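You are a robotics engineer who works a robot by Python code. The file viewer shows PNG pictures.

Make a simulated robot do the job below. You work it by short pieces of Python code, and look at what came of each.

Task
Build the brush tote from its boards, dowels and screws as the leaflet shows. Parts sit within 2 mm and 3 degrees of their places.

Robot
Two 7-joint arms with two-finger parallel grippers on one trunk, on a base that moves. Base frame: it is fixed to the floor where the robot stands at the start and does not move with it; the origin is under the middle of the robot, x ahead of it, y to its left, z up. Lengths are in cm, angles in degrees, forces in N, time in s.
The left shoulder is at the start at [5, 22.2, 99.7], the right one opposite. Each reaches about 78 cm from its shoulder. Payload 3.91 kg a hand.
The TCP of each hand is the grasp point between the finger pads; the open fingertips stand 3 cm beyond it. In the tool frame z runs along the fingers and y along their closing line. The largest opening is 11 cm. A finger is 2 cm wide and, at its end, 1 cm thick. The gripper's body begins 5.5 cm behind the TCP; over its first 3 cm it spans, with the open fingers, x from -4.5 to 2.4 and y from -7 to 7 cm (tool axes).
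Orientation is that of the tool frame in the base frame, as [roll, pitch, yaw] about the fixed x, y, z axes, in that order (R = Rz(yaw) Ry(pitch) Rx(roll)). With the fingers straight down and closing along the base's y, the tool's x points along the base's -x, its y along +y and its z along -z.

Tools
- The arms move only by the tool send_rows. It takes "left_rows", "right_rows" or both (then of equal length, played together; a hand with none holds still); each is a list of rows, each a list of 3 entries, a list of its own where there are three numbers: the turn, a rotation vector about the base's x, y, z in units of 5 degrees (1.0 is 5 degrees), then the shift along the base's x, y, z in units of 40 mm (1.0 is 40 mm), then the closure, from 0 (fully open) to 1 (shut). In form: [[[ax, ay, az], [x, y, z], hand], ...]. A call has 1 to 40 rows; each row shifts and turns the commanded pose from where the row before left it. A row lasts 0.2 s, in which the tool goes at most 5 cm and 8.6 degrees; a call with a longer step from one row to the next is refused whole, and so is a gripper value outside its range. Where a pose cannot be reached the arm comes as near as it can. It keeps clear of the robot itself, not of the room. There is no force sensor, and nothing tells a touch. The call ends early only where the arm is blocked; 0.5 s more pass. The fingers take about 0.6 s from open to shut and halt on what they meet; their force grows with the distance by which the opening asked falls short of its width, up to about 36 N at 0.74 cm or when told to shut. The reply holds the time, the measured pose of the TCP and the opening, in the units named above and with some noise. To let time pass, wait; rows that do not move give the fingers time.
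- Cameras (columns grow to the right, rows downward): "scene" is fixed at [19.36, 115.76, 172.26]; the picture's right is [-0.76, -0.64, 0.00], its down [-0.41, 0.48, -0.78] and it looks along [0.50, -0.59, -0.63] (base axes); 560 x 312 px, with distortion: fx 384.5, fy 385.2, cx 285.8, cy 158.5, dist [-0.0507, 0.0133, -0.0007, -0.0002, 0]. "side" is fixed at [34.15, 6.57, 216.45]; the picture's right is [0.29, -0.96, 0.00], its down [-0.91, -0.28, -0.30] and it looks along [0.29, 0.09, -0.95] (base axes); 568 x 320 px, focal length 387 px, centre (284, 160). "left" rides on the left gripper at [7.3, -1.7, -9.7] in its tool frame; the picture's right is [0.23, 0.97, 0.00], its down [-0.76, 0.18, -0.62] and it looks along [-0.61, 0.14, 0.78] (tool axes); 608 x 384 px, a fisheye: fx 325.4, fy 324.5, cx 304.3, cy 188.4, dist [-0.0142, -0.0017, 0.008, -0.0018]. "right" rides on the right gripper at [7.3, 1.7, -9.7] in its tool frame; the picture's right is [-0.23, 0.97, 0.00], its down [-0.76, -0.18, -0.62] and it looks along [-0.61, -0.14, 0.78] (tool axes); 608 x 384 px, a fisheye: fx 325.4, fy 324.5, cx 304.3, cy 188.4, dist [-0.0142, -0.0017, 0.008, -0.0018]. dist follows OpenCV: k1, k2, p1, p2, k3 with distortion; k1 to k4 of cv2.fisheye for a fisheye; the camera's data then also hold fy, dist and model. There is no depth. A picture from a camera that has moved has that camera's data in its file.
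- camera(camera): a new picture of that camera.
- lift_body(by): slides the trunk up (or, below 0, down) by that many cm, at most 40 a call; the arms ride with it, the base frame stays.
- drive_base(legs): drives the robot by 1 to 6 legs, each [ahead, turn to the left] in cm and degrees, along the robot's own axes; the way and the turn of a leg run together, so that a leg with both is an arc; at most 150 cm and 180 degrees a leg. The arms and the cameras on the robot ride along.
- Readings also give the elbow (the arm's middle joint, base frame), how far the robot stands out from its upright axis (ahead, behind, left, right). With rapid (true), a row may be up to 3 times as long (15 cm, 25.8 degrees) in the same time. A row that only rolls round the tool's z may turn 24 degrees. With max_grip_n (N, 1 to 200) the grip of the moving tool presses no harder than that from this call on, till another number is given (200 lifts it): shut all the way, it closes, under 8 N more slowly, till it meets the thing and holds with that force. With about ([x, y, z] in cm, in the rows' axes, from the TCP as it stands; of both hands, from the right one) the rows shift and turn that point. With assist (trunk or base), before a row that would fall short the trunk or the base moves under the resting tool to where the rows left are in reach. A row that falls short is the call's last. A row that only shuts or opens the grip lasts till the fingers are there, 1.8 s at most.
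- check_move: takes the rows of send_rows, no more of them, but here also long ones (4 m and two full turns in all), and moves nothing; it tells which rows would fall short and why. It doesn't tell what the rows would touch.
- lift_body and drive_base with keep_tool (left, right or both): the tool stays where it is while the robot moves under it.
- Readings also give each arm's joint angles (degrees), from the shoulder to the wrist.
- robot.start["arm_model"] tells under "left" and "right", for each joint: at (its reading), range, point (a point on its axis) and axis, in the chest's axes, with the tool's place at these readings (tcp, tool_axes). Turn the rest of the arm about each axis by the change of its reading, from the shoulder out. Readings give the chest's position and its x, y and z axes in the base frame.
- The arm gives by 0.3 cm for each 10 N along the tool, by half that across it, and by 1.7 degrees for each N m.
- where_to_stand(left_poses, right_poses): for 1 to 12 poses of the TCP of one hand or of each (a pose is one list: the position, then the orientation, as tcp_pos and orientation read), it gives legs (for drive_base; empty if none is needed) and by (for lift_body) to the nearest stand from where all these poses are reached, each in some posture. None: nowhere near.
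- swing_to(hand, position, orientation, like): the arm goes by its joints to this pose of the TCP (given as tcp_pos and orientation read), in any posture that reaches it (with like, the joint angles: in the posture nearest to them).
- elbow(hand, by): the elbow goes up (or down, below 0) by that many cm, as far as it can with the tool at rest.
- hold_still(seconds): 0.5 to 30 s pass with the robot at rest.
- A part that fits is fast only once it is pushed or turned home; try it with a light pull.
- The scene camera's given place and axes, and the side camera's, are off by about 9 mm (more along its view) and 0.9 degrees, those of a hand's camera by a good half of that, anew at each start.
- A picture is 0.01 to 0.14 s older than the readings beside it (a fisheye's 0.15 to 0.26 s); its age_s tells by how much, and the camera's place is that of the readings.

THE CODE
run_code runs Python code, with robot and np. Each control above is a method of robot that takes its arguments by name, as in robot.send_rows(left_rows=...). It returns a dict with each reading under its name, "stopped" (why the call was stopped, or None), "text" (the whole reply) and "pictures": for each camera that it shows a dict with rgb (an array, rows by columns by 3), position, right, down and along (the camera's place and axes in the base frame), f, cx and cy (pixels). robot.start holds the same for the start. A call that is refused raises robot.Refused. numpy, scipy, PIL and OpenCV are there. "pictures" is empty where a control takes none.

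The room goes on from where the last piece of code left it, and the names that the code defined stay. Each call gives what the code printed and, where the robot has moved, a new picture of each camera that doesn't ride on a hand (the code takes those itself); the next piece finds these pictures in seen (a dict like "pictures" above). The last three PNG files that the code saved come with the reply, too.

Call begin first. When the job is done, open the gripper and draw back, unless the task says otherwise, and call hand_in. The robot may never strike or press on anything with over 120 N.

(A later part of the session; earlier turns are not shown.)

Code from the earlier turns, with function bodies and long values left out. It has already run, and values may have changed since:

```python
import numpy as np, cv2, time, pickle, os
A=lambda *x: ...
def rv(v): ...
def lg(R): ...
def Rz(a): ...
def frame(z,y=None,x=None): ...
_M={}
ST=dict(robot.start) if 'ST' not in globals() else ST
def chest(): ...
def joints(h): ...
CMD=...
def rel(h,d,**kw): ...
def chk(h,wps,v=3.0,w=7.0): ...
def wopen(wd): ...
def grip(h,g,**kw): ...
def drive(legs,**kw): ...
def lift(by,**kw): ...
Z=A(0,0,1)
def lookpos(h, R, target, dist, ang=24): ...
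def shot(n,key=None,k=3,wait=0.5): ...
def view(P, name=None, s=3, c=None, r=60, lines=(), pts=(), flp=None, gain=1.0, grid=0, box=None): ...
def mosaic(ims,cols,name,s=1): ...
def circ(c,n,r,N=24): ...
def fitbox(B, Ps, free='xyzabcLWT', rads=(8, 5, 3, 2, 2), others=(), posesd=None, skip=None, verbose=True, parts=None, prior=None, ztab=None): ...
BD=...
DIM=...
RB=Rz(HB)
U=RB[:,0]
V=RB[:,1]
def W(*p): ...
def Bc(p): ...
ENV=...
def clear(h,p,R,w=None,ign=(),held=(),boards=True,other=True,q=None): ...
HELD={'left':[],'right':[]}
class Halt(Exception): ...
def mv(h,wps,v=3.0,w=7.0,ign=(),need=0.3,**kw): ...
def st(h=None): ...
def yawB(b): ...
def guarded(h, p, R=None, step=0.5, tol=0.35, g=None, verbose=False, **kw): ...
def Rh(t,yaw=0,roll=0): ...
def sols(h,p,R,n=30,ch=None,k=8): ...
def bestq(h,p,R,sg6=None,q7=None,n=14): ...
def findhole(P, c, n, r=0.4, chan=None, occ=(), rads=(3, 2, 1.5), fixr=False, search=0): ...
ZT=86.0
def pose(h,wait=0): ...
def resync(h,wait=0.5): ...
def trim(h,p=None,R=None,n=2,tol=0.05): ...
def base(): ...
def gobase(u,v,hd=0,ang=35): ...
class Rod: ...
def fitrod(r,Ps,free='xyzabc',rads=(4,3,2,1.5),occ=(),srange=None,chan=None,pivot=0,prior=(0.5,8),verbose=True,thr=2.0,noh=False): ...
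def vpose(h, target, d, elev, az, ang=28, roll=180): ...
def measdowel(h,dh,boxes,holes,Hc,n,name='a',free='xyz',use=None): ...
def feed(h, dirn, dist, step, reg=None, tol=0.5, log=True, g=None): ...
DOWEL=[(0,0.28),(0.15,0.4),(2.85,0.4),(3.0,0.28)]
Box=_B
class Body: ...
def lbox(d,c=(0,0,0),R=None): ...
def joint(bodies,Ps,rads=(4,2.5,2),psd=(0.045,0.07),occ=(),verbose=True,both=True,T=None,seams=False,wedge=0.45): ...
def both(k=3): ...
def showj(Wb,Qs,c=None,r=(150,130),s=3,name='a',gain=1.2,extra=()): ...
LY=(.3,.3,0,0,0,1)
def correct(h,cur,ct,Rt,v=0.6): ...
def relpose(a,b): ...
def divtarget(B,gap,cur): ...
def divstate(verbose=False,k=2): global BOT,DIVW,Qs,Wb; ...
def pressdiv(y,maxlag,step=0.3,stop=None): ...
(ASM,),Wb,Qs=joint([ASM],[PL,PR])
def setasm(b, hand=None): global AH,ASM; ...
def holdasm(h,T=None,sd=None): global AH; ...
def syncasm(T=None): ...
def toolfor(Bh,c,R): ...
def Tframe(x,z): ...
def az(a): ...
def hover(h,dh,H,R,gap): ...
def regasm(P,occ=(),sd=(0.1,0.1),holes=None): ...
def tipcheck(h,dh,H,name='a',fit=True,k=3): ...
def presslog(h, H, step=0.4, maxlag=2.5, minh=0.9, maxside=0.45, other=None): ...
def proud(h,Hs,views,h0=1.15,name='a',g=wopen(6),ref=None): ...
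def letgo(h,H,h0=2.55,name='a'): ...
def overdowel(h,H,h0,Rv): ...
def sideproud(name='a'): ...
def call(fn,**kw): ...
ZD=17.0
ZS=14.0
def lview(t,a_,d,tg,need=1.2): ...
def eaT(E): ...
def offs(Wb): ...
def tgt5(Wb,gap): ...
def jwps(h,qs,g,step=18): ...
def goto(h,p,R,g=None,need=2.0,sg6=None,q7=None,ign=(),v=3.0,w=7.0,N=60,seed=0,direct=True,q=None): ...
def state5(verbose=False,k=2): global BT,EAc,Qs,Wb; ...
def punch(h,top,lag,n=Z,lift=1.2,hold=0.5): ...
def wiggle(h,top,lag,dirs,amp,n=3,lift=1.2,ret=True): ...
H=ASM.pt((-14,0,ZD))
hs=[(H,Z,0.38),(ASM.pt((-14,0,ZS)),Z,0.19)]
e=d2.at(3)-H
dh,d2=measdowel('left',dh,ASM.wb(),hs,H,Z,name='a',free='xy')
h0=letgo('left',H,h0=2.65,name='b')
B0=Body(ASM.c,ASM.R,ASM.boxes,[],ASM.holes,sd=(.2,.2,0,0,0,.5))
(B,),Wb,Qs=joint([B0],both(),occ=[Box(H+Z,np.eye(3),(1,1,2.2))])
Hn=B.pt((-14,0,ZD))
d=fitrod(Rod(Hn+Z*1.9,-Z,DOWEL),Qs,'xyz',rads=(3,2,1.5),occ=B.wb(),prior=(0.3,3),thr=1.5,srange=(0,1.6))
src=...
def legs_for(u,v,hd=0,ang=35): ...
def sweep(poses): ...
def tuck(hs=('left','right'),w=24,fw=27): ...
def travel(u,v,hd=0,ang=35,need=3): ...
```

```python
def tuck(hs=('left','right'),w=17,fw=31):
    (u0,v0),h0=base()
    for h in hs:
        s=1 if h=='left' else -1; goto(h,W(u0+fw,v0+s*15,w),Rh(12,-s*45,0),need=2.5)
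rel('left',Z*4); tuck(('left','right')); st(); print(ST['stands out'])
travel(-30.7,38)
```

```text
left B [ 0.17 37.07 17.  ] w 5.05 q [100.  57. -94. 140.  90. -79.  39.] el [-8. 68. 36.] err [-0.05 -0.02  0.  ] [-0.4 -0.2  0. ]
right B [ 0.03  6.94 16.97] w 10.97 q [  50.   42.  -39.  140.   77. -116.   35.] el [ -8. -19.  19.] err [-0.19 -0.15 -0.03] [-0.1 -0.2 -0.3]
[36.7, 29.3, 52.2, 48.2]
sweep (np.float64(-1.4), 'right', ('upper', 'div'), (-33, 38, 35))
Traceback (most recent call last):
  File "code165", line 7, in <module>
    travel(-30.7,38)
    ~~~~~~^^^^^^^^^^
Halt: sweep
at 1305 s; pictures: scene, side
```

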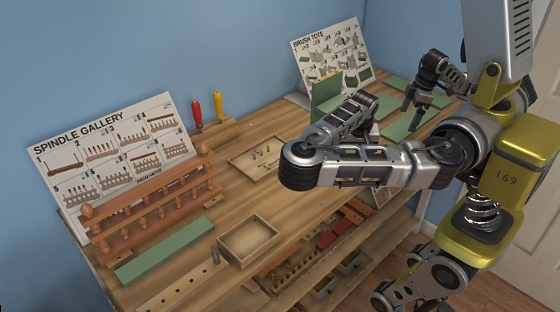

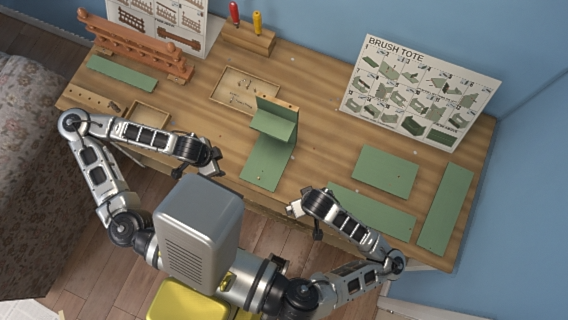

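```python
src='''
def legs_for(u,v,hd=0,ang=35,ue=-50):
    (u0,v0),h0=base(); dv=v-v0; a=ang*np.sign(dv); run=abs(dv)/np.tan(np.radians(ang)); um=min(ue-run,u0)
    return [(u0,v0,h0),(um,v0,h0),(um,v0,a),(um+run,v,a),(um+run,v,hd),(u,v,hd)]
def travel(u,v,hd=0,ang=35,need=3,ue=-48):
    L=legs_for(u,v,hd,ang,ue); b=sweep(L); print('sweep',b,'back to',round(L[1][0]))
    if b[0]<need: raise Halt('sweep')
    (u0,v0),h0=base()
    if L[1][0]-u0<-0.5: drive([[(L[1][0]-u0)/np.cos(np.radians(h0)),0]]); (u0,v0),h0=base()
    a=L[2][2]; drive([[0,a-h0],[(v-v0)/np.sin(np.radians(a)),0],[0,hd-a]]); (u0,v0),h0=base()
    if abs(hd-h0)>1.5: drive([[0,hd-h0]]); (u0,v0),h0=base()
    if abs(u-u0)>0.6: drive([[(u-u0)/np.cos(np.radians(h0)),0]])
    resync('left'); resync('right',0); print('base at',base(),'trunk',Bc(chest()[0])[2].round(1))
'''
open('lib30.py','w').write(src); exec(src)
travel(-30.7,38,ang=45)
lift(-5); resync('left'); resync('right',0); st()
```

```text
sweep (np.float64(6.3), 'right', ('body', 'div'), (-31, 38, 0)) back to -64
base [-5.85, 28.51, -6.3] [36.7, 29.3, 52.2, 48.1]
base [11.94, 42.35, -6.0] [36.7, 29.3, 52.2, 48.1]
base [28.48, 40.99, -5.9] [36.8, 29.3, 52.2, 48.1]
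base at (array([-30.66,  37.77]), np.float64(-0.06184017226209357)) trunk 32.9
chest [28.78, 40.75, 114.16] [-38.0, 10.2]
left B [ 0.32 52.82 12.01] w 5.05 q [100.  58. -94. 140.  89. -79.  39.] el [-8. 84. 31.] err [-0.01 -0.    0.1 ] [-0.  0. -0.]
right B [ 0.4  22.91 11.88] w 10.97 q [  49.   42.  -39.  140.   76. -115.   34.] el [-7. -3. 14.] err [ 0.07  0.04 -0.1 ] [-0.1 -0.  -0. ]
at 1317 s; pictures: scene, side
```

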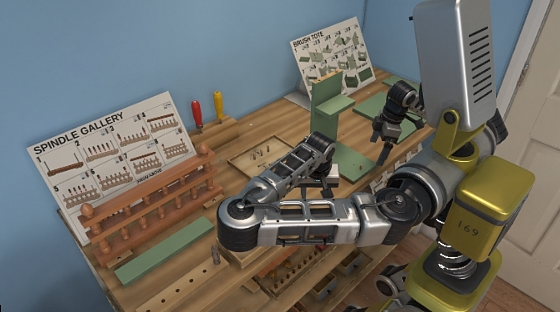

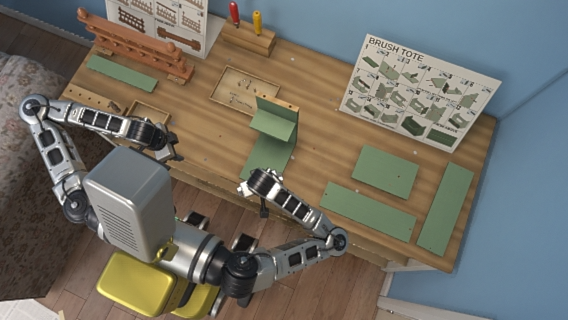

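```python
b=BD['handle']; print(b,Bc(b.c),yawB(b))
tg=W(20.9,75.1,0.8); Ps=[]
for t,a_,d,tt in[(30,50,21,tg),(20,20,21,tg+V*1)]:
    Rl=Rh(t,a_,0); goto('left',lookpos('left',Rl,tt,d,22),Rl,g=0.0,need=2); Ps.append(shot('left')); st('left')
Rl=Rh(0,-20,0); goto('left',W(20,84,14),Rl,need=2); Ps.append(shot('left')); st('left')
b2=fitbox(b,Ps,'xycLW',rads=(5,3,2,2),posesd=0.05); Qs=fitbox.P; print(Bc(b2.c),yawB(b2))
mosaic([view(Q,None,1.5,lines=b2.lines(Q),flp=1) for Q in Qs],2,'a'); view(Qs[0],'b',8,c=tg,r=(80,50),flp=1,gain=1.4,lines=b2.lines(Qs[0]));
```

```text
Box(c=[85.37 86.52 86.8 ], rv=[ 0.    0.   84.33], d=[28.   5.5  1.6]) [20.94 89.12  0.8 ] 90.17974666764637
left B [18.03 70.66  9.02] w 10.98 q [ 92.  58. -97. 108.  60. -90. 102.] el [-8. 84. 28.] err [ 0.13 -0.06  0.11] [-0.1 -0.1 -0.1]
left B [17.61 74.33  9.91] w 10.98 q [ 92.  69. -94. 105.  74. -77.  58.] el [-13.  87.  28.] err [0.09 0.02 0.21] [-0.  -0.  -0.1]
left B [20.   83.96 14.09] w 10.98 q [ 98.  59. -94.  64.  92. -95. -15.] el [-9. 84. 30.] err [-0.   -0.04  0.09] [-0.4  0.  -0.3]
Box(c=[85.48 86.72 86.8 ], rv=[ 0.    0.   84.02], d=[27.98  5.42  1.6 ]) n [172, 200, 229] med 0.15 sd [0.03 0.03 0.05 0.05 0.01]
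[21.04 89.33  0.8 ] 89.8690840637037
at 1325 s; pictures: scene, side, a.png, b.png
```

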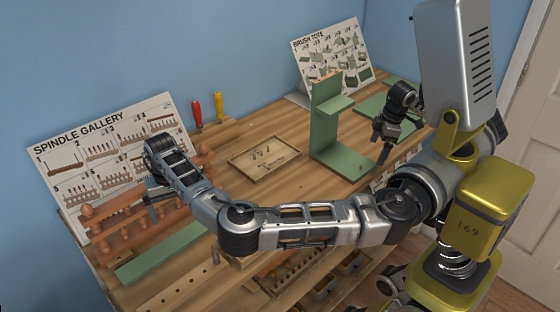

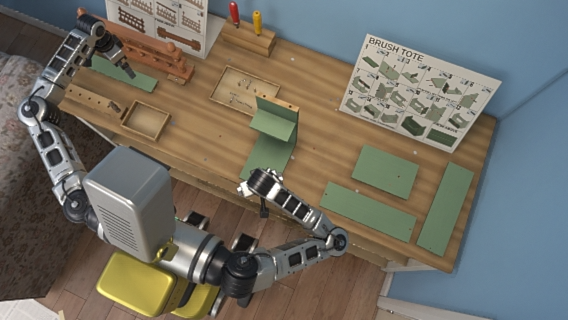

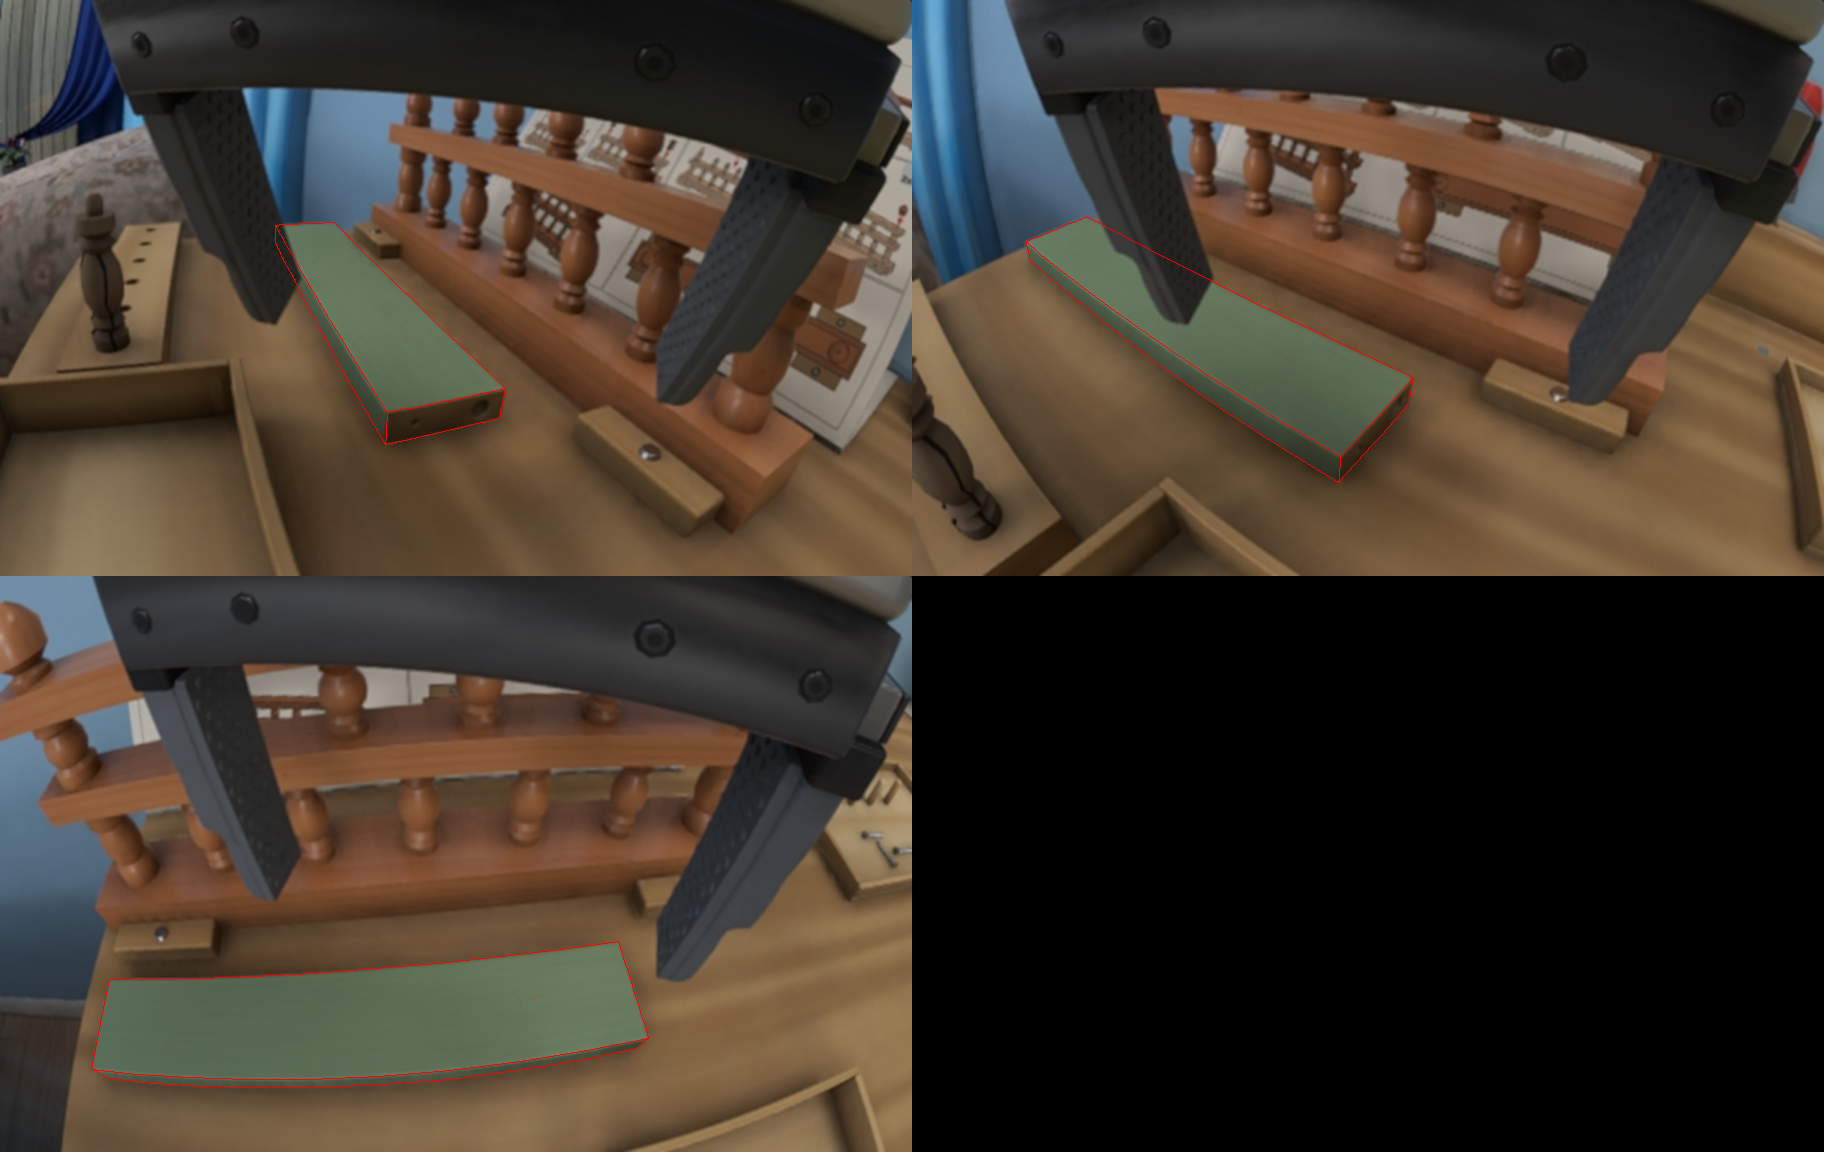

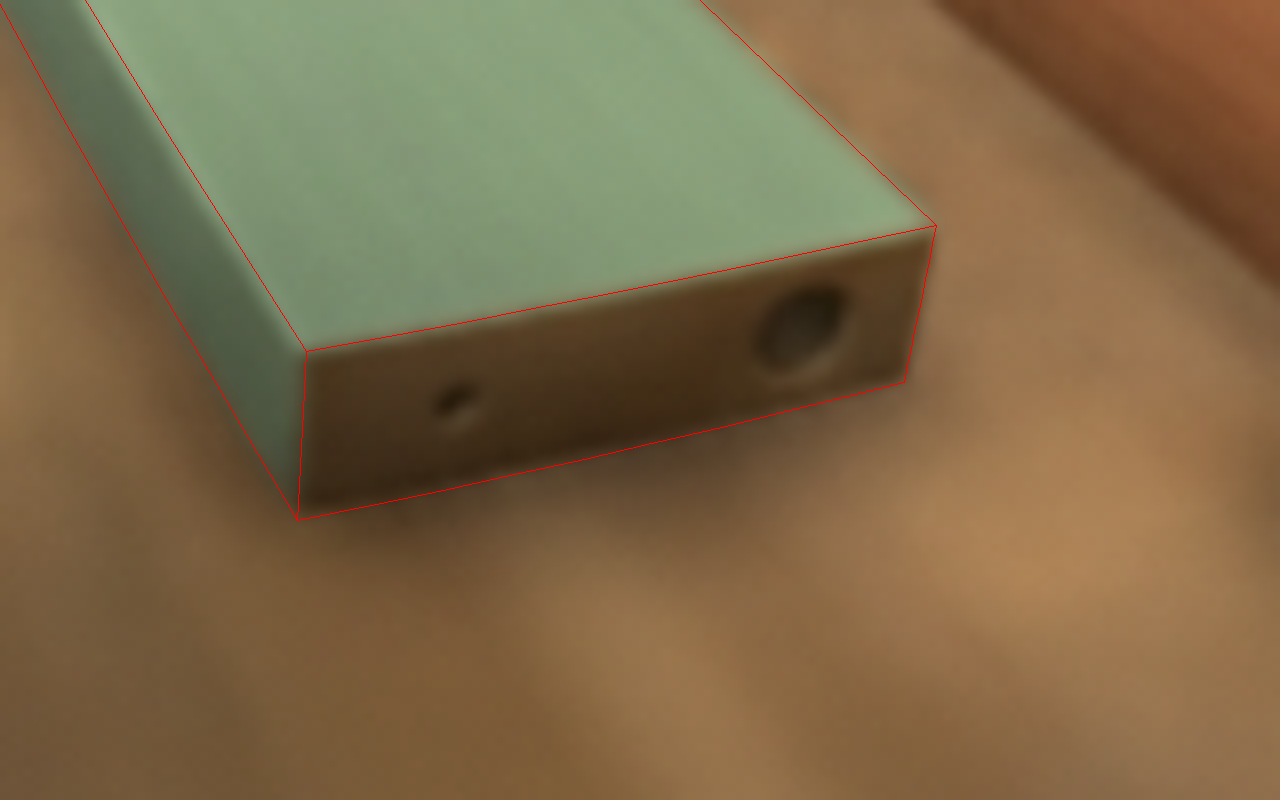

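```python
DIM['handle']=(28,5.4,1.6); b2.d=A(DIM['handle']); BD['handle']=b2
for c,r in[((-14,-1.5,0),.4),((-14,1.5,0),.15)]:
    h_=findhole(Qs[0],b2.pt(c),-b2.R[:,0],r,rads=(2,1.5)); print(None if h_ is None else (b2.loc(h_[0]).round(2),h_[1:]))
Rg=frame(-Z,x=b2.R[:,0]); pg=b2.pt((-1.5,0,0)); pg[2]=ZT+3.1
goto('left',pg+Z*8,Rg,g=wopen(7.4),need=1.5); mv('left',[(pg+Z*2.6,Rg,None,1.5)]); trim('left'); st('left')
P=shot('left'); b3=fitbox(b2,[P],'xyc',rads=(4,2,2),prior=(0.3,1)); print(((b3.c-b2.c)@RB).round(2)); view(P,'a',2,lines=b3.lines(P),flp=1)
```

```text
(array([-14.  ,  -1.52,   0.07]), (np.float64(0.41259452643611605), 28, 0.10125638149924582))
(array([-14.  ,   1.48,  -0.04]), (np.float64(0.010055661608222168), 25, 0.15733641251363387))
  near: fing/handle 1.5@0, fing/galfeet 1.6@0
left B [21.   87.7   5.61] w 7.35 q [ 89.  56. -95.  52.  94. -85. -94.] el [-8. 84. 27.] err [-0.03 -0.13 -0.09] [-0.3  0.2 -0. ]
Box(c=[85.47 86.6  86.8 ], rv=[ 0.    0.   83.82], d=[28.   5.4  1.6]) n [97] med 0.27 sd [0.01 0.02 0.05]
[-0.   -0.12  0.  ]
at 1331 s; pictures: scene, side, a.png
```

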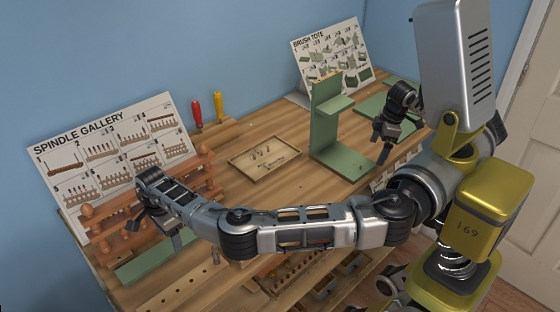

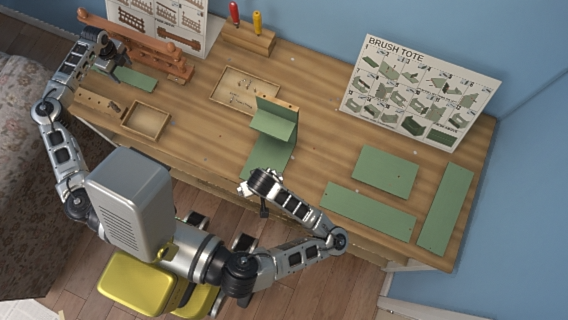

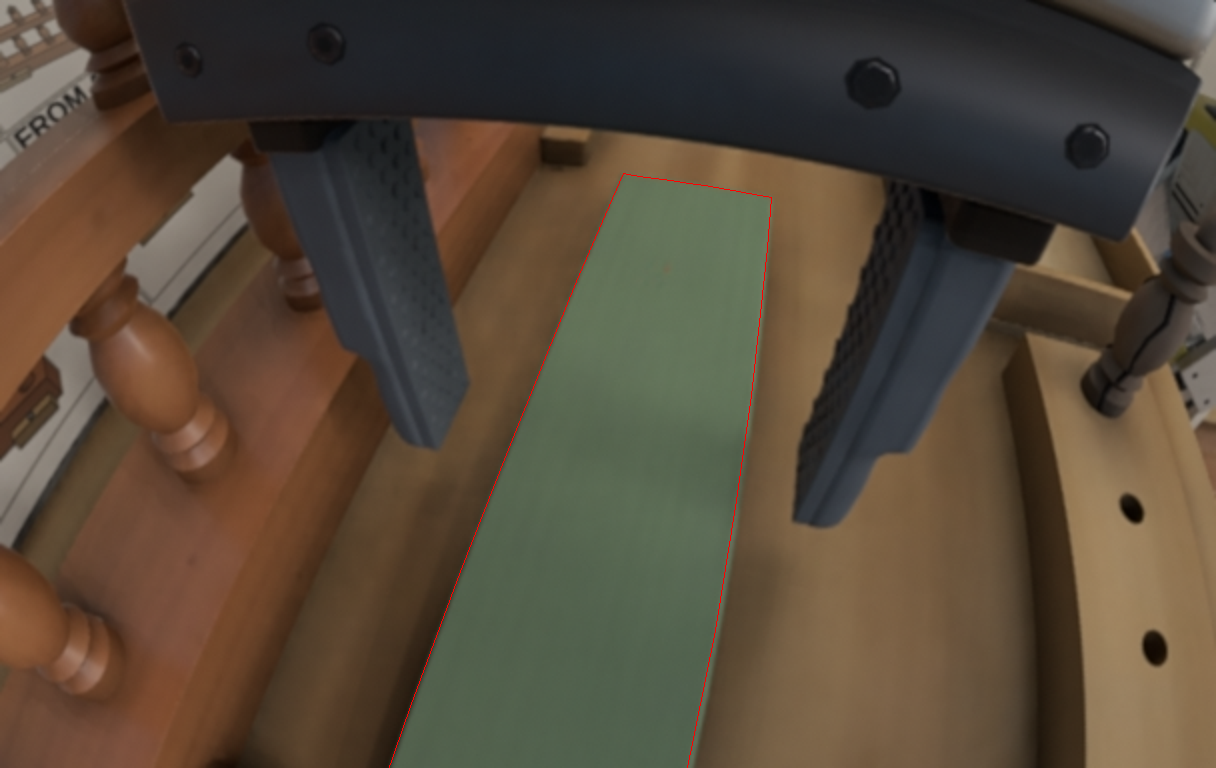

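```python
guarded('left',pg,step=0.65,verbose=True); trim('left',n=1); grip('left',wopen(5.9)); grip('left',1.0); print(ST['left_grip_width'])
p,R=pose('left',0.5); Rw=Tframe(b2.R[:,0],-b2.R[:,1]); HH=Body(R.T@(b2.c-p),R.T@Rw,[lbox((28,1.6,5.4))],sd=(.15,.02,.1,.5,.7,.2),hand='left'); HH.c[1]=0
HELD['left']=[('handle',HH.wb()[0])]; print(HH.c,lg(HH.R@np.round(HH.R).T))
mv('left',[(CMD['left'][0]+Z*2,None,None,0.8),(CMD['left'][0]+Z*13-U*1,None)],need=-0.1)
P=shot('left'); (HH,),Wb,Qs=joint([HH],[P]); print(HH.c,lg(HH.R@np.round(HH.R).T)); showj(Wb,Qs,s=1.5); HELD['left']=[('handle',HH.wb()[0])]
p7,R7=toolfor(HH,ASM.pt((0,0,15.5)),ASM.R); print(Bc(p7),(R7.T@RB).round(2)); sols('left',p7+Z*4,R7,20)
```

```text
lag [0.11, 0.15, 0.09, 0.2]
5.48
[1.4  0.   2.25] [ 0.13 -0.1  -0.06]
  near: fing/galfeet 2.0@0
  body 0 d [ 0.   -0.   -0.14 -0.11  0.09  0.08] sd [0.15 0.   0.02 0.49 0.16 0.05] n [58]
  pics [array([ 0.,  0., -0.,  0.,  0., -0.])] score 26
[ 1.4 -0.   2.1] [ 0.02 -0.01  0.03]
[ 5.51 27.78 14.2 ] [[ 0.    0.    1.  ]
 [-1.    0.01  0.  ]
 [-0.01 -1.    0.  ]]
   30 [ 65.  33. -81. 114. -38.  13. -73.] [-2. 75. 17.]
   30 [ 40.  23. -52. 114. -82.  35. -42.] [-7. 70.  7.]
   30 [ 48.  28. -62. 114. -73.  26. -46.] [-5. 73. 11.]
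   30 [  76.   34.  -94.  114.   16.   11. -122.] [-0. 75. 22.]
   30 [ 49.  29. -63. 114. -72.  25. -47.] [-5. 73. 11.]
   30 [  75.   34.  -93.  114.   13.   11. -119.] [-0. 75. 21.]
   20 [ 19.  -3. -25. 114.  77. -69. 136.] [-14.  58.   0.]
   7 [ 68.  33. -85. 114. 157. -11.  94.] [-1. 75. 18.]
at 1338 s; pictures: scene, side, a.png
```

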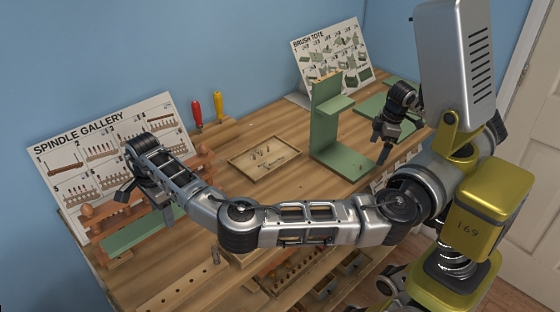

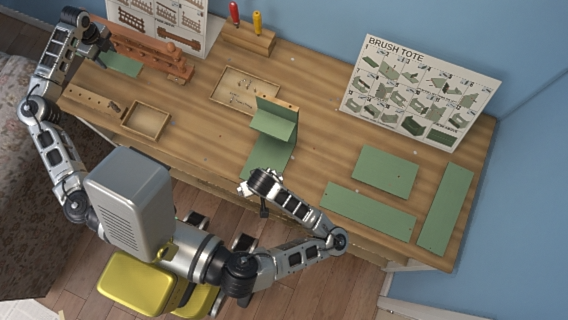

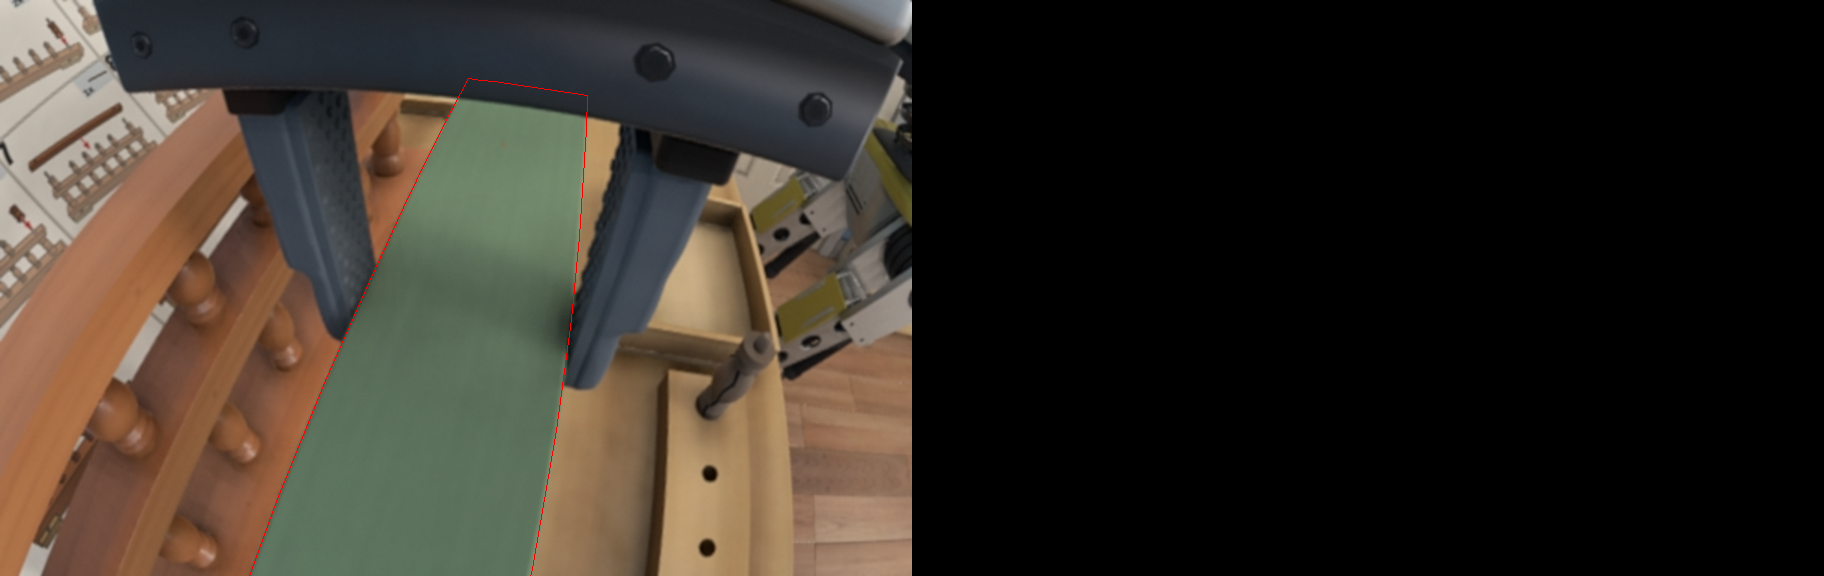

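```python
DIM['handle']=(28,5.5,1.6); HH=Body((1.4,0,2.25),HH.R,[lbox((28,1.6,5.5))],sd=(.15,.02,.1,.5,.5,.2),hand='left'); HELD['left']=[('handle',HH.wb()[0])]
H=ASM.pt((-14,0,ZD)); tg=ASM.pt((-12.5,0,15.8))
Rl=Rh(52,80,0); pl=lookpos('right',Rl,tg,23,20); goto('right',pl,Rl,g=0.0,need=2); st('right')
p7,R7=toolfor(HH,ASM.pt((0,0,15.5)),ASM.R)
wps=[(W(16,62,26),Rh(0,-90,0)),(W(13,54,26),Rh(0,-30,0)),(W(13,52,26),Rh(0,30,0)),(W(12,50,26),Rh(0,90,0)),(W(10,44,24),rv(U*-45)@Rh(0,90,0)),(p7+Z*7+V*8,R7),(p7+Z*5,R7)]
print(lg(R7@(rv(U*-90)@Rh(0,90,0)).T))
mv('left',wps,need=1.5); st('left')
```

```text
right B [ 2.84 16.17  9.87] w 10.97 q [ -5.  65.   5. 126. 109. -69. -52.] el [-25. -11.  15.] err [ 0.03 -0.17 -0.08] [ 0.3 -0.1  0.1]
[-0.    0.03 -0.65]
left B [ 5.63 27.99 19.01] w 5.48 q [ 64.  33. -78. 114. 134. -14. 116.] el [-2. 74. 17.] err [ 0.11  0.06 -0.19] [-0.1  0.5 -0.2]
at 1352 s; pictures: scene, side
```

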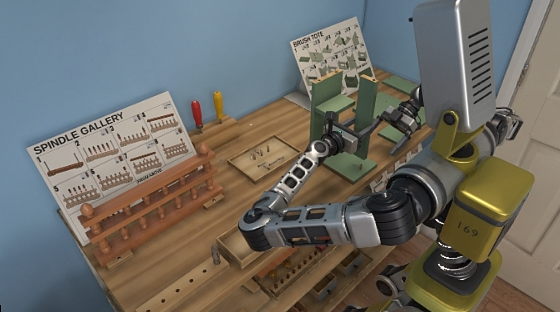

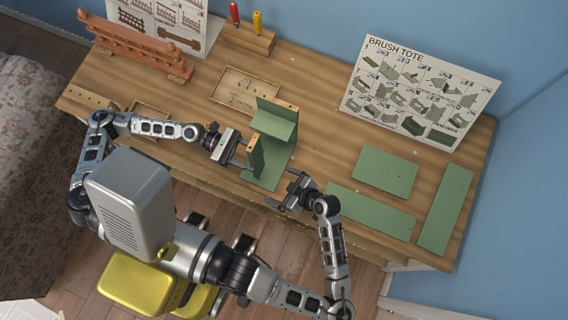

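```python
def rview(t,a_,d,tg,need=1.2):
    Rl=Rh(t,a_,0); goto('right',lookpos('right',Rl,tg,d,20),Rl,g=0.0,need=need,v=2); return shot('right')
def synch(): BD['handle']=HH.world({'left':CMD['left']}).wb()[0]; HELD['left']=[('handle',HH.wb()[0])]
def offs7(Wb):
    T,B=Wb; print('  hole - dowel axis',(T.loc(B.pt((-14,0,1.5)))-A(-14,0,ZD)).round(2),'pilot - screw hole',(T.loc(B.pt((-14,0,-1.5)))-A(-14,0,ZS))[1:].round(2),'turn',lg(T.R.T@B.R).round(2))
ASM.rods=[(Rod((-14+1.81,0,ZD),(-1,0,0),DOWEL),(0,1.7))]; ASM.sd=A(.2,.2,0,0,0,.5); synch()
(B,HH),Wb,Qs=joint([ASM,HH],both()); setasm(B); offs7(Wb); print(HH.c,lg(HH.R@np.round(HH.R).T))
correct('left',Wb[1],ASM.pt((2.6,0,15.5)),ASM.R); synch()
PL,Pa=both(); Pb=rview(48,35,24,tg); st('right')
HH.sd=A(.1,.02,.1,.5,.3,.2); ASM.sd=A(.1,.1,0,0,0,.3); (B,HH),Wb,Qs=joint([ASM,HH],[PL,Pa,Pb]); setasm(B); offs7(Wb); print(HH.c,lg(HH.R@np.round(HH.R).T)); showj(Wb,Qs[1:],c=tg,r=(100,100),s=4)
```

```text
body 0 d [-0.04  0.02  0.    0.    0.    0.15] sd [0.03 0.04 0.   0.   0.   0.08] n [100, 308]
  body 1 d [ 0.04  0.02  0.02  0.54 -0.02  0.  ] sd [0.02 0.01 0.02 0.48 0.16 0.05] n [57, 50]
  pics [array([-0.04,  0.02,  0.13,  0.05,  0.14, -0.12]), array([ 0.04, -0.02,  0.08,  0.01,  0.03,  0.09])] score 190
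  hole - dowel axis [ 5.05 -0.03  0.01] pilot - screw hole [-0.03  0.01] turn [ 0.15  0.62 -0.06]
[1.44 0.02 2.27] [ 0.56 -0.03  0.03]
Traceback (most recent call last):
  File "code171", line 10, in <module>
    PL,Pa=both(); Pb=rview(48,35,24,tg); st('right')
                     ~~~~~^^^^^^^^^^^^^
  File "code171", line 3, in rview
    Rl=Rh(t,a_,0); goto('right',lookpos('right',Rl,tg,d,20),Rl,g=0.0,need=need,v=2); return shot('right')
                   ~~~~^^^^^^^^^^^^^^^^^^^^^^^^^^^^^^^^^^^^^^^^^^^^^^^^^^^^^^^^^^^^
Halt: no ik
at 1354 s; pictures: scene, side
```

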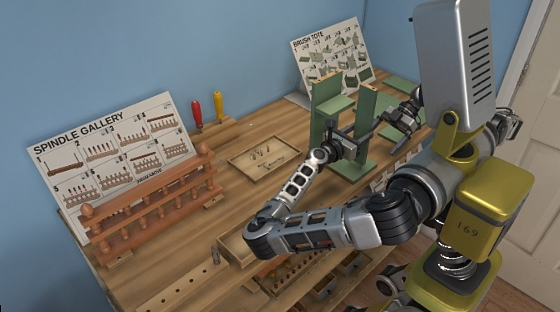

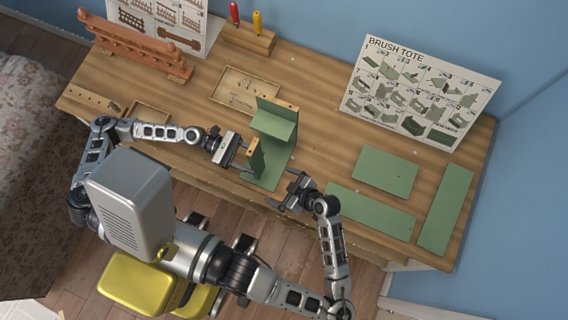

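```python
Pb=rview(50,128,23,tg); st('right')
HH=Body(HH.c,np.round(HH.R),HH.boxes,sd=(.1,.02,.1,.2,.3,.15),hand='left'); ASM.sd=A(.1,.1,0,0,0,.3); (B,HH),Wb,Qs=joint([ASM,HH],[PL,Pa,Pb]); setasm(B); offs7(Wb); print(HH.c,lg(HH.R@np.round(HH.R).T)); showj(Wb,Qs[1:],c=tg,r=(100,100),s=4)
```

```text
Traceback (most recent call last):
  File "code172", line 2, in <module>
    Pb=rview(50,128,23,tg); st('right')
  File "code171", line 3, in rview
    Rl=Rh(t,a_,0); goto('right',lookpos('right',Rl,tg,d,20),Rl,g=0.0,need=need,v=2); return shot('right')
                   ~~~~^^^^^^^^^^^^^^^^^^^^^^^^^^^^^^^^^^^^^^^^^^^^^^^^^^^^^^^^^^^^
Halt: end poses too tight 0.2 (('body', 'div'), np.float64(0.4095874594590152))
at 1354 s; pictures: none, as the robot has not moved
```

```python
def viewopts(h,tg,ts,azs,ds,need=1.5,roll=0):
    c,C=chest(); out=[]
    for a_ in azs:
      for t in ts:
        for d in ds:
            Rl=Rh(t,a_,0); pl=lookpos(h,Rl,tg,d,20)
            if roll: pl,Rl=vpose(h,tg,d,t,a_,22)
            cl=clear(h,pl,Rl,11); k=min(cl,key=cl.get)
            if cl[k]<need: continue
            try: q=bestq(h,pl,Rl,0)
            except Halt: continue
            mg=np.min(np.minimum(q-_M[h]['rng'][:,0],_M[h]['rng'][:,1]-q)); print(a_,t,d,k,round(cl[k],1),int(mg),q.round(0))
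viewopts('right',tg,(35,58),(40,52,120,130),(24,))
```

```text
120 58 24 ('body', 'bottom') 3.3 21 [ 66.  56. -71.  82. 135. -94. -96.]
at 1354 s; pictures: none, as the robot has not moved
```

```python
Pb=rview(58,120,24,tg); st('right')
HH=Body(HH.c,np.round(HH.R),HH.boxes,sd=(.1,.02,.1,.2,.3,.15),hand='left'); ASM.sd=A(.1,.1,0,0,0,.3); (B,HH),Wb,Qs=joint([ASM,HH],[PL,Pa,Pb]); setasm(B); offs7(Wb); print(HH.c,lg(HH.R@np.round(HH.R).T)); showj(Wb,Qs[1:],c=tg,r=(100,100),s=4)
```

```text
right B [10.09 15.56  9.15] w 10.97 q [  44.   45.  -32.   82.  116. -109.  -85.] el [-10.  -5.  13.] err [-0.01  0.03  0.04] [-0.1 -0.1 -0. ]
  body 0 d [ 0.03  0.01  0.    0.    0.   -0.02] sd [0.03 0.03 0.   0.   0.   0.06] n [85, 305, 249]
  body 1 d [-0.03  0.   -0.    0.05 -0.26  0.11] sd [0.02 0.   0.02 0.19 0.13 0.05] n [59, 61, 77]
  pics [array([-0.11,  0.06,  0.09,  0.07,  0.08, -0.21]), array([ 0.06, -0.01,  0.07,  0.03, -0.02,  0.09]), array([ 0.04, -0.05, -0.05,  0.02, -0.02,  0.07])] score 311
  hole - dowel axis [ 2.55  0.1  -0.1 ] pilot - screw hole [ 0.07 -0.1 ] turn [-0.43 -0.47 -0.09]
[1.41 0.02 2.27] [ 0.05 -0.26  0.11]
at 1356 s; pictures: scene, side, a.png
```

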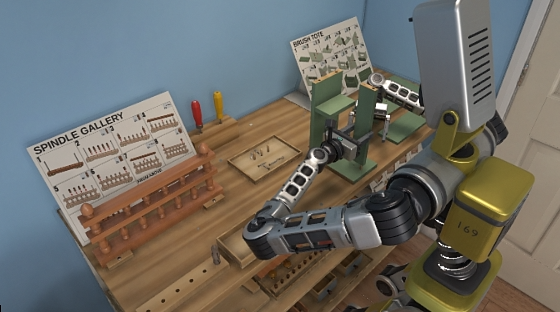

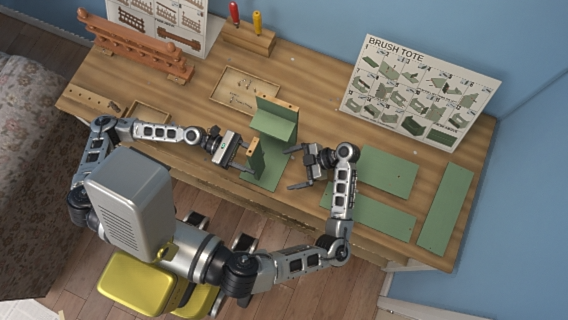

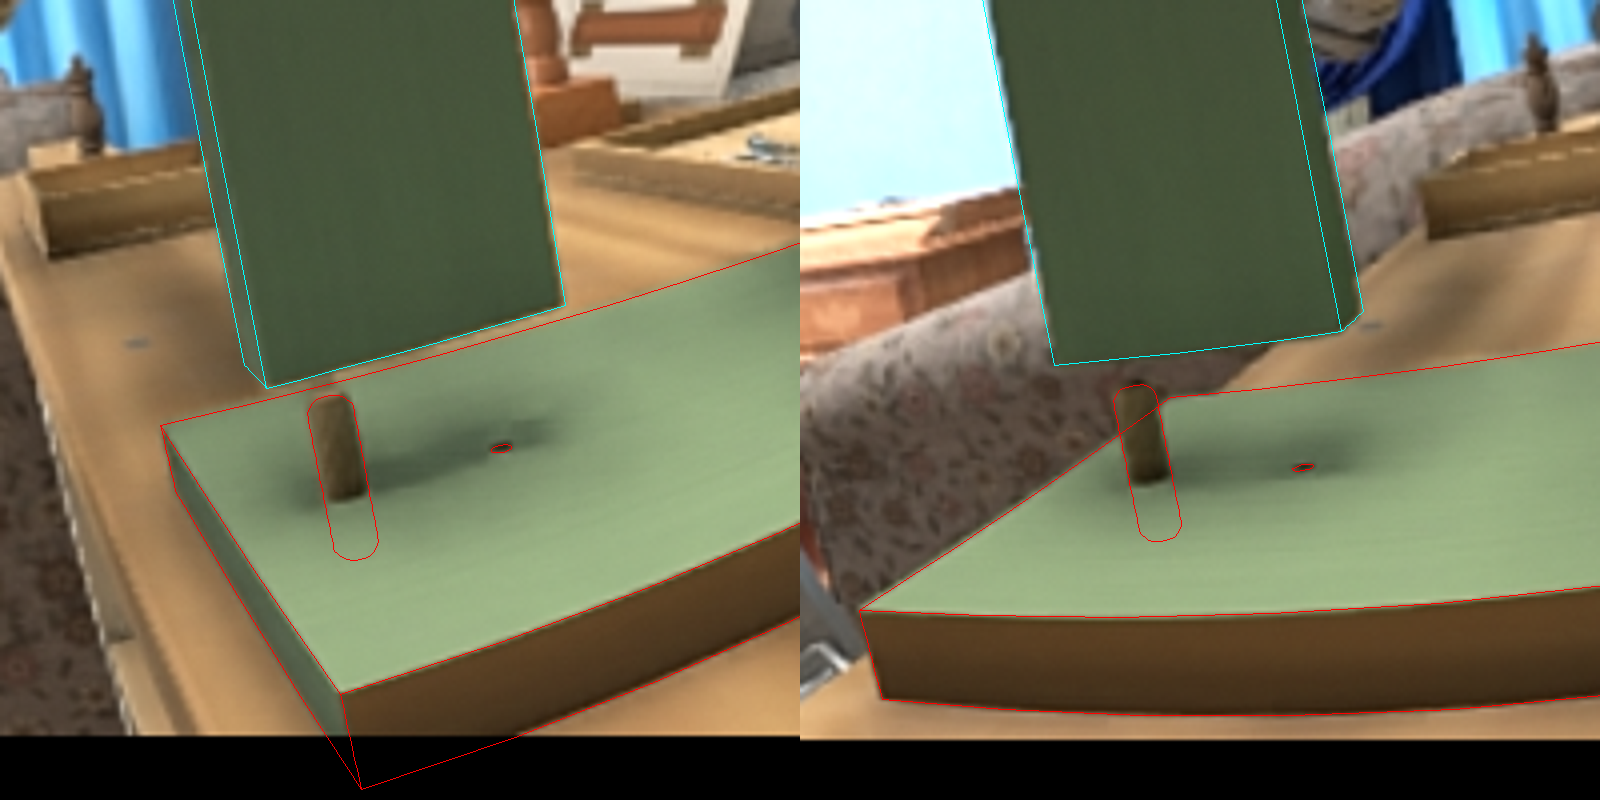

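```python
correct('left',Wb[1],ASM.pt((2.05,0,15.5)),ASM.R); synch()
HH.sd=A(.02,.01,.02,.05,.05,.05); ASM.sd=A(.03,.03,0,0,0,.1)
def state7(k=2):
    global Wb,Qs
    _,Wb,Qs=joint([ASM,HH],both(k),rads=(3,2),verbose=False); offs7(Wb); return Wb[0].loc(Wb[1].pt((-14,0,1.5)))-A(-14,0,ZD)
for i in range(3):
    e=state7(3)
    if np.linalg.norm(e[1:])<0.05 and np.abs(lg(Wb[0].R.T@Wb[1].R)).max()<0.35: break
    correct('left',Wb[1],Wb[0].pt((2.05,0,15.5)),Wb[0].R)
else: e=state7(3)
c0=CMD['left'][0][2]-e[0]
if np.linalg.norm(e[1:])<0.08:
  for i in range(8):
    rel('left',(0,0,-0.15),v=0.5); e=state7(); lag=e[0]-(CMD['left'][0][2]-c0); print('     on by %.2f lag %.2f'%(1.81-e[0],lag))
    if lag>0.15: break
showj(Wb,Qs[1:],c=tg,r=(100,100),s=4,name='b')
```

```text
hole - dowel axis [ 2.01  0.04 -0.01] pilot - screw hole [ 0.04 -0.01] turn [ 0.06 -0.13  0.24]
  hole - dowel axis [ 1.83 -0.07  0.03] pilot - screw hole [-0.07  0.03] turn [ 0.11 -0.2   0.29]
     on by -0.02 lag -0.03
  hole - dowel axis [ 1.73 -0.04  0.04] pilot - screw hole [-0.03  0.04] turn [ 0.07 -0.17  0.29]
     on by 0.08 lag 0.02
  hole - dowel axis [ 1.63  0.01 -0.04] pilot - screw hole [ 0.01 -0.04] turn [-0.   -0.23  0.19]
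     on by 0.18 lag 0.07
  hole - dowel axis [ 1.53 -0.04 -0.04] pilot - screw hole [-0.03 -0.04] turn [ 0.06 -0.17  0.32]
     on by 0.28 lag 0.12
  hole - dowel axis [ 1.48  0.03 -0.03] pilot - screw hole [ 0.03 -0.03] turn [ 0.01 -0.18  0.33]
     on by 0.33 lag 0.21
at 1362 s; pictures: scene, side, b.png
```

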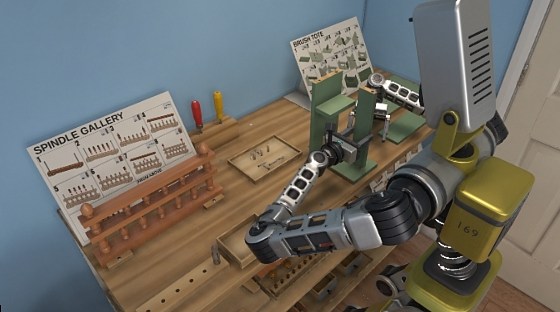

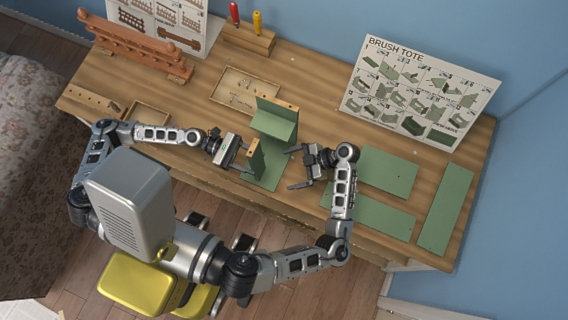

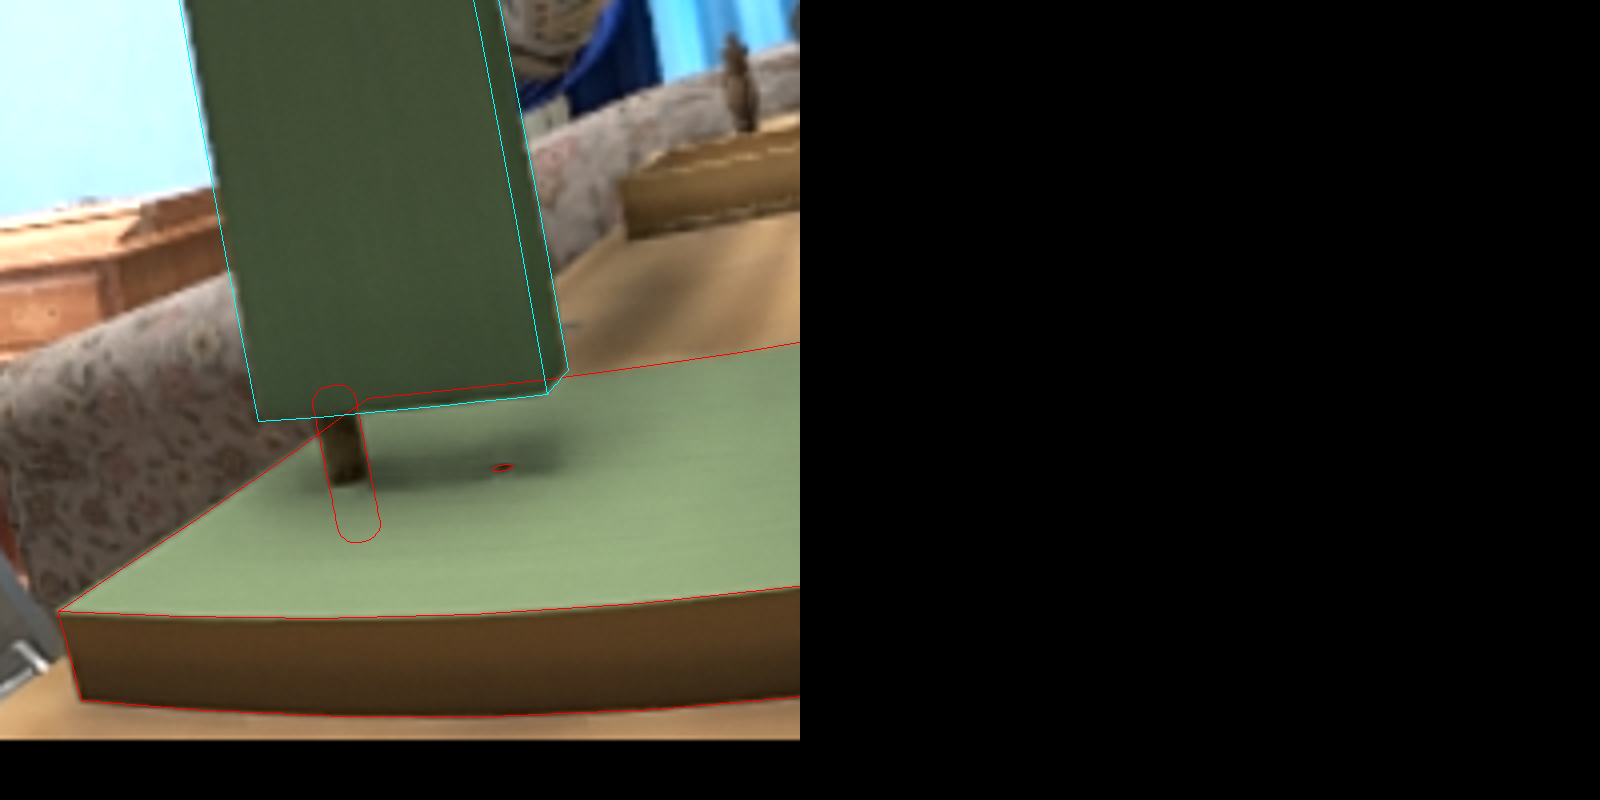

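```python
HW=Wb[1]; top=HW.pt((14,0,1.5)); print(Bc(top)); c,C=chest()
for dz in(0,8):
  for t,yw in[(0,60),(10,90),(20,90)]:
    R=Rh(t,yw,0); print(dz,t,yw); sols('right',top+Z*1.5-R@A(0,0,2.9),R,24,ch=(c+Z*dz,C),k=3)
sols('left',CMD['left'][0],CMD['left'][1],20,ch=(c+Z*8,C),k=4);
```

```text
[ 3.91 25.84 31.08]
0 0 60
   4 [ 128.   34.  -85.   99.  -53.  109. -167.] [-5.  1. 44.]
   4 [ 130.   34.  -87.   99.  -52.  108. -168.] [-6.  1. 45.]
   3 [ 132.   34.  -90.   99.  -51.  106. -169.] [-6.  1. 45.]
0 10 90
   10 [126.  40. -83. 102. -51. 103. 161.] [-6. -2. 42.]
   2 [ 111.   36.  -63.  102.  121. -113.  -11.] [-3. -1. 38.]
0 20 90
   16 [130.  47. -90. 105. -46.  92. 156.] [-9. -5. 42.]
   2 [  99.   38.  -48.  105.  118. -113.   -9.] [-2. -2. 33.]
8 0 60
   9 [ 113.   37.  -79.  111.  -63.  105. -161.] [-3. -1. 46.]
   8 [ 111.   37.  -77.  111.  -64.  107. -160.] [-3. -1. 45.]
   6 [ 126.   38.  -94.  111.  -57.   96. -166.] [-6. -1. 50.]
8 10 90
   12 [128.  45. -97. 114. -54.  88. 160.] [-8. -4. 50.]
   2 [  92.   37.  -54.  114.  110. -113.   -7.] [-1. -1. 38.]
8 20 90
   19 [ 133.   51. -105.  116.  -49.   78.  153.] [-11.  -6.  49.]
   3 [  82.   39.  -42.  116.  109. -111.   -8.] [-2. -2. 34.]
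   40 [  55.   31.  -88.  103.   -5.   18. -119.] [-4. 74. 21.]
   40 [ 24.  20. -49. 103. -74.  40. -69.] [-13.  69.  11.]
   40 [  59.   31.  -93.  103.    8.   19. -130.] [-3. 74. 22.]
   40 [ 33.  26. -60. 103. 119. -31. 104.] [-10.  71.  13.]
at 1362 s; pictures: none, as the robot has not moved
```

```python
BD['handle']=HW.wb()[0]
R=Rh(5,70,0); pt=top+Z*1.5-R@A(0.0,0,2.9)
mv('right',[(CMD['right'][0]-V*5+Z*5,None,1.0)],need=1)
goto('right',pt+Z*0.5-V*7,Rh(20,70,0),g=1.0,need=2.5); st('right')
print(chk('right',[(pt+Z*.5,R,None),(pt-Z*1.3,R,None),(pt-Z*5,R,None)]))
```

```text
right B [ 3.78 18.71 36.04] w 0.0 q [ 108.   53.  -57.  108.  121. -109.    0.] el [-8. -7. 35.] err [-0.04  0.11  0.07] [-0.1 -0.3 -0.6]
every row is in reach
at 1365 s; pictures: scene, side
```

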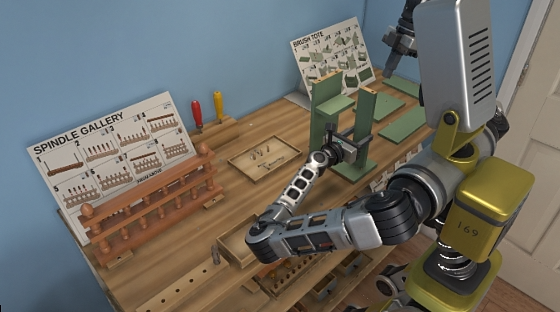

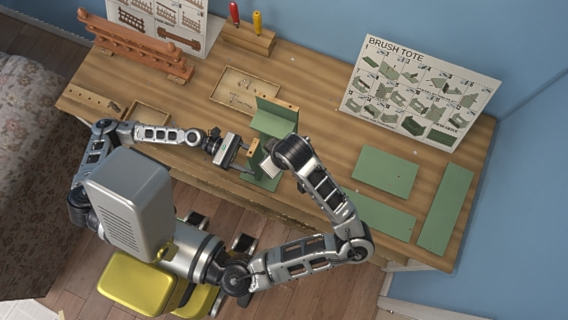

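```python
for t in(0,2,5):
    R=Rh(t,80,0); tipl=A(0.0 if t==0 else 0.9,0,2.9); pt=top-R@tipl
    ok='every row' in chk('right',[(pt+Z*2,R,None),(pt+Z*.2,R,None),(pt-Z*4,R,None)]); print(t,ok)
    if ok: break
mv('right',[(pt+Z*2,R,None,2),(pt+Z*0.5,R,None,0.8)],need=0.1); trim('right'); st('right')
P=shot('right'); (HW2,),_,Qr=joint([Body(HW.c,HW.R,HW.boxes,sd=(.1,.1,.05,.3,.3,.3))],[P],rads=(4,2)); view(Qr[0],'a',6,c=top,r=60,flp=1,lines=HW2.lines(Qr[0]),gain=1.4)
print('tip over top',((Qr[0]['tool'][0]+Qr[0]['tool'][1]@tipl-HW2.pt((14,0,1.5)))@RB).round(2))
```

```text
0 True
  near: fing/handle 0.5@1
right B [ 3.93 25.92 34.41] w 0.0 q [ 127.   34.  -85.  101.  127. -108.   -7.] el [-5.  1. 44.] err [ 0.02  0.08 -0.07] [-0.2  0.6  0.3]
  body 0 d [ 0.04  0.03 -0.09 -0.08  0.1   0.05] sd [0.05 0.05 0.04 0.11 0.13 0.27] n [188]
  pics [array([-0.01, -0.01,  0.08,  0.  , -0.  , -0.  ])] score 46
tip over top [-0.13 -0.11  0.66]
at 1369 s; pictures: scene, side, a.png
```

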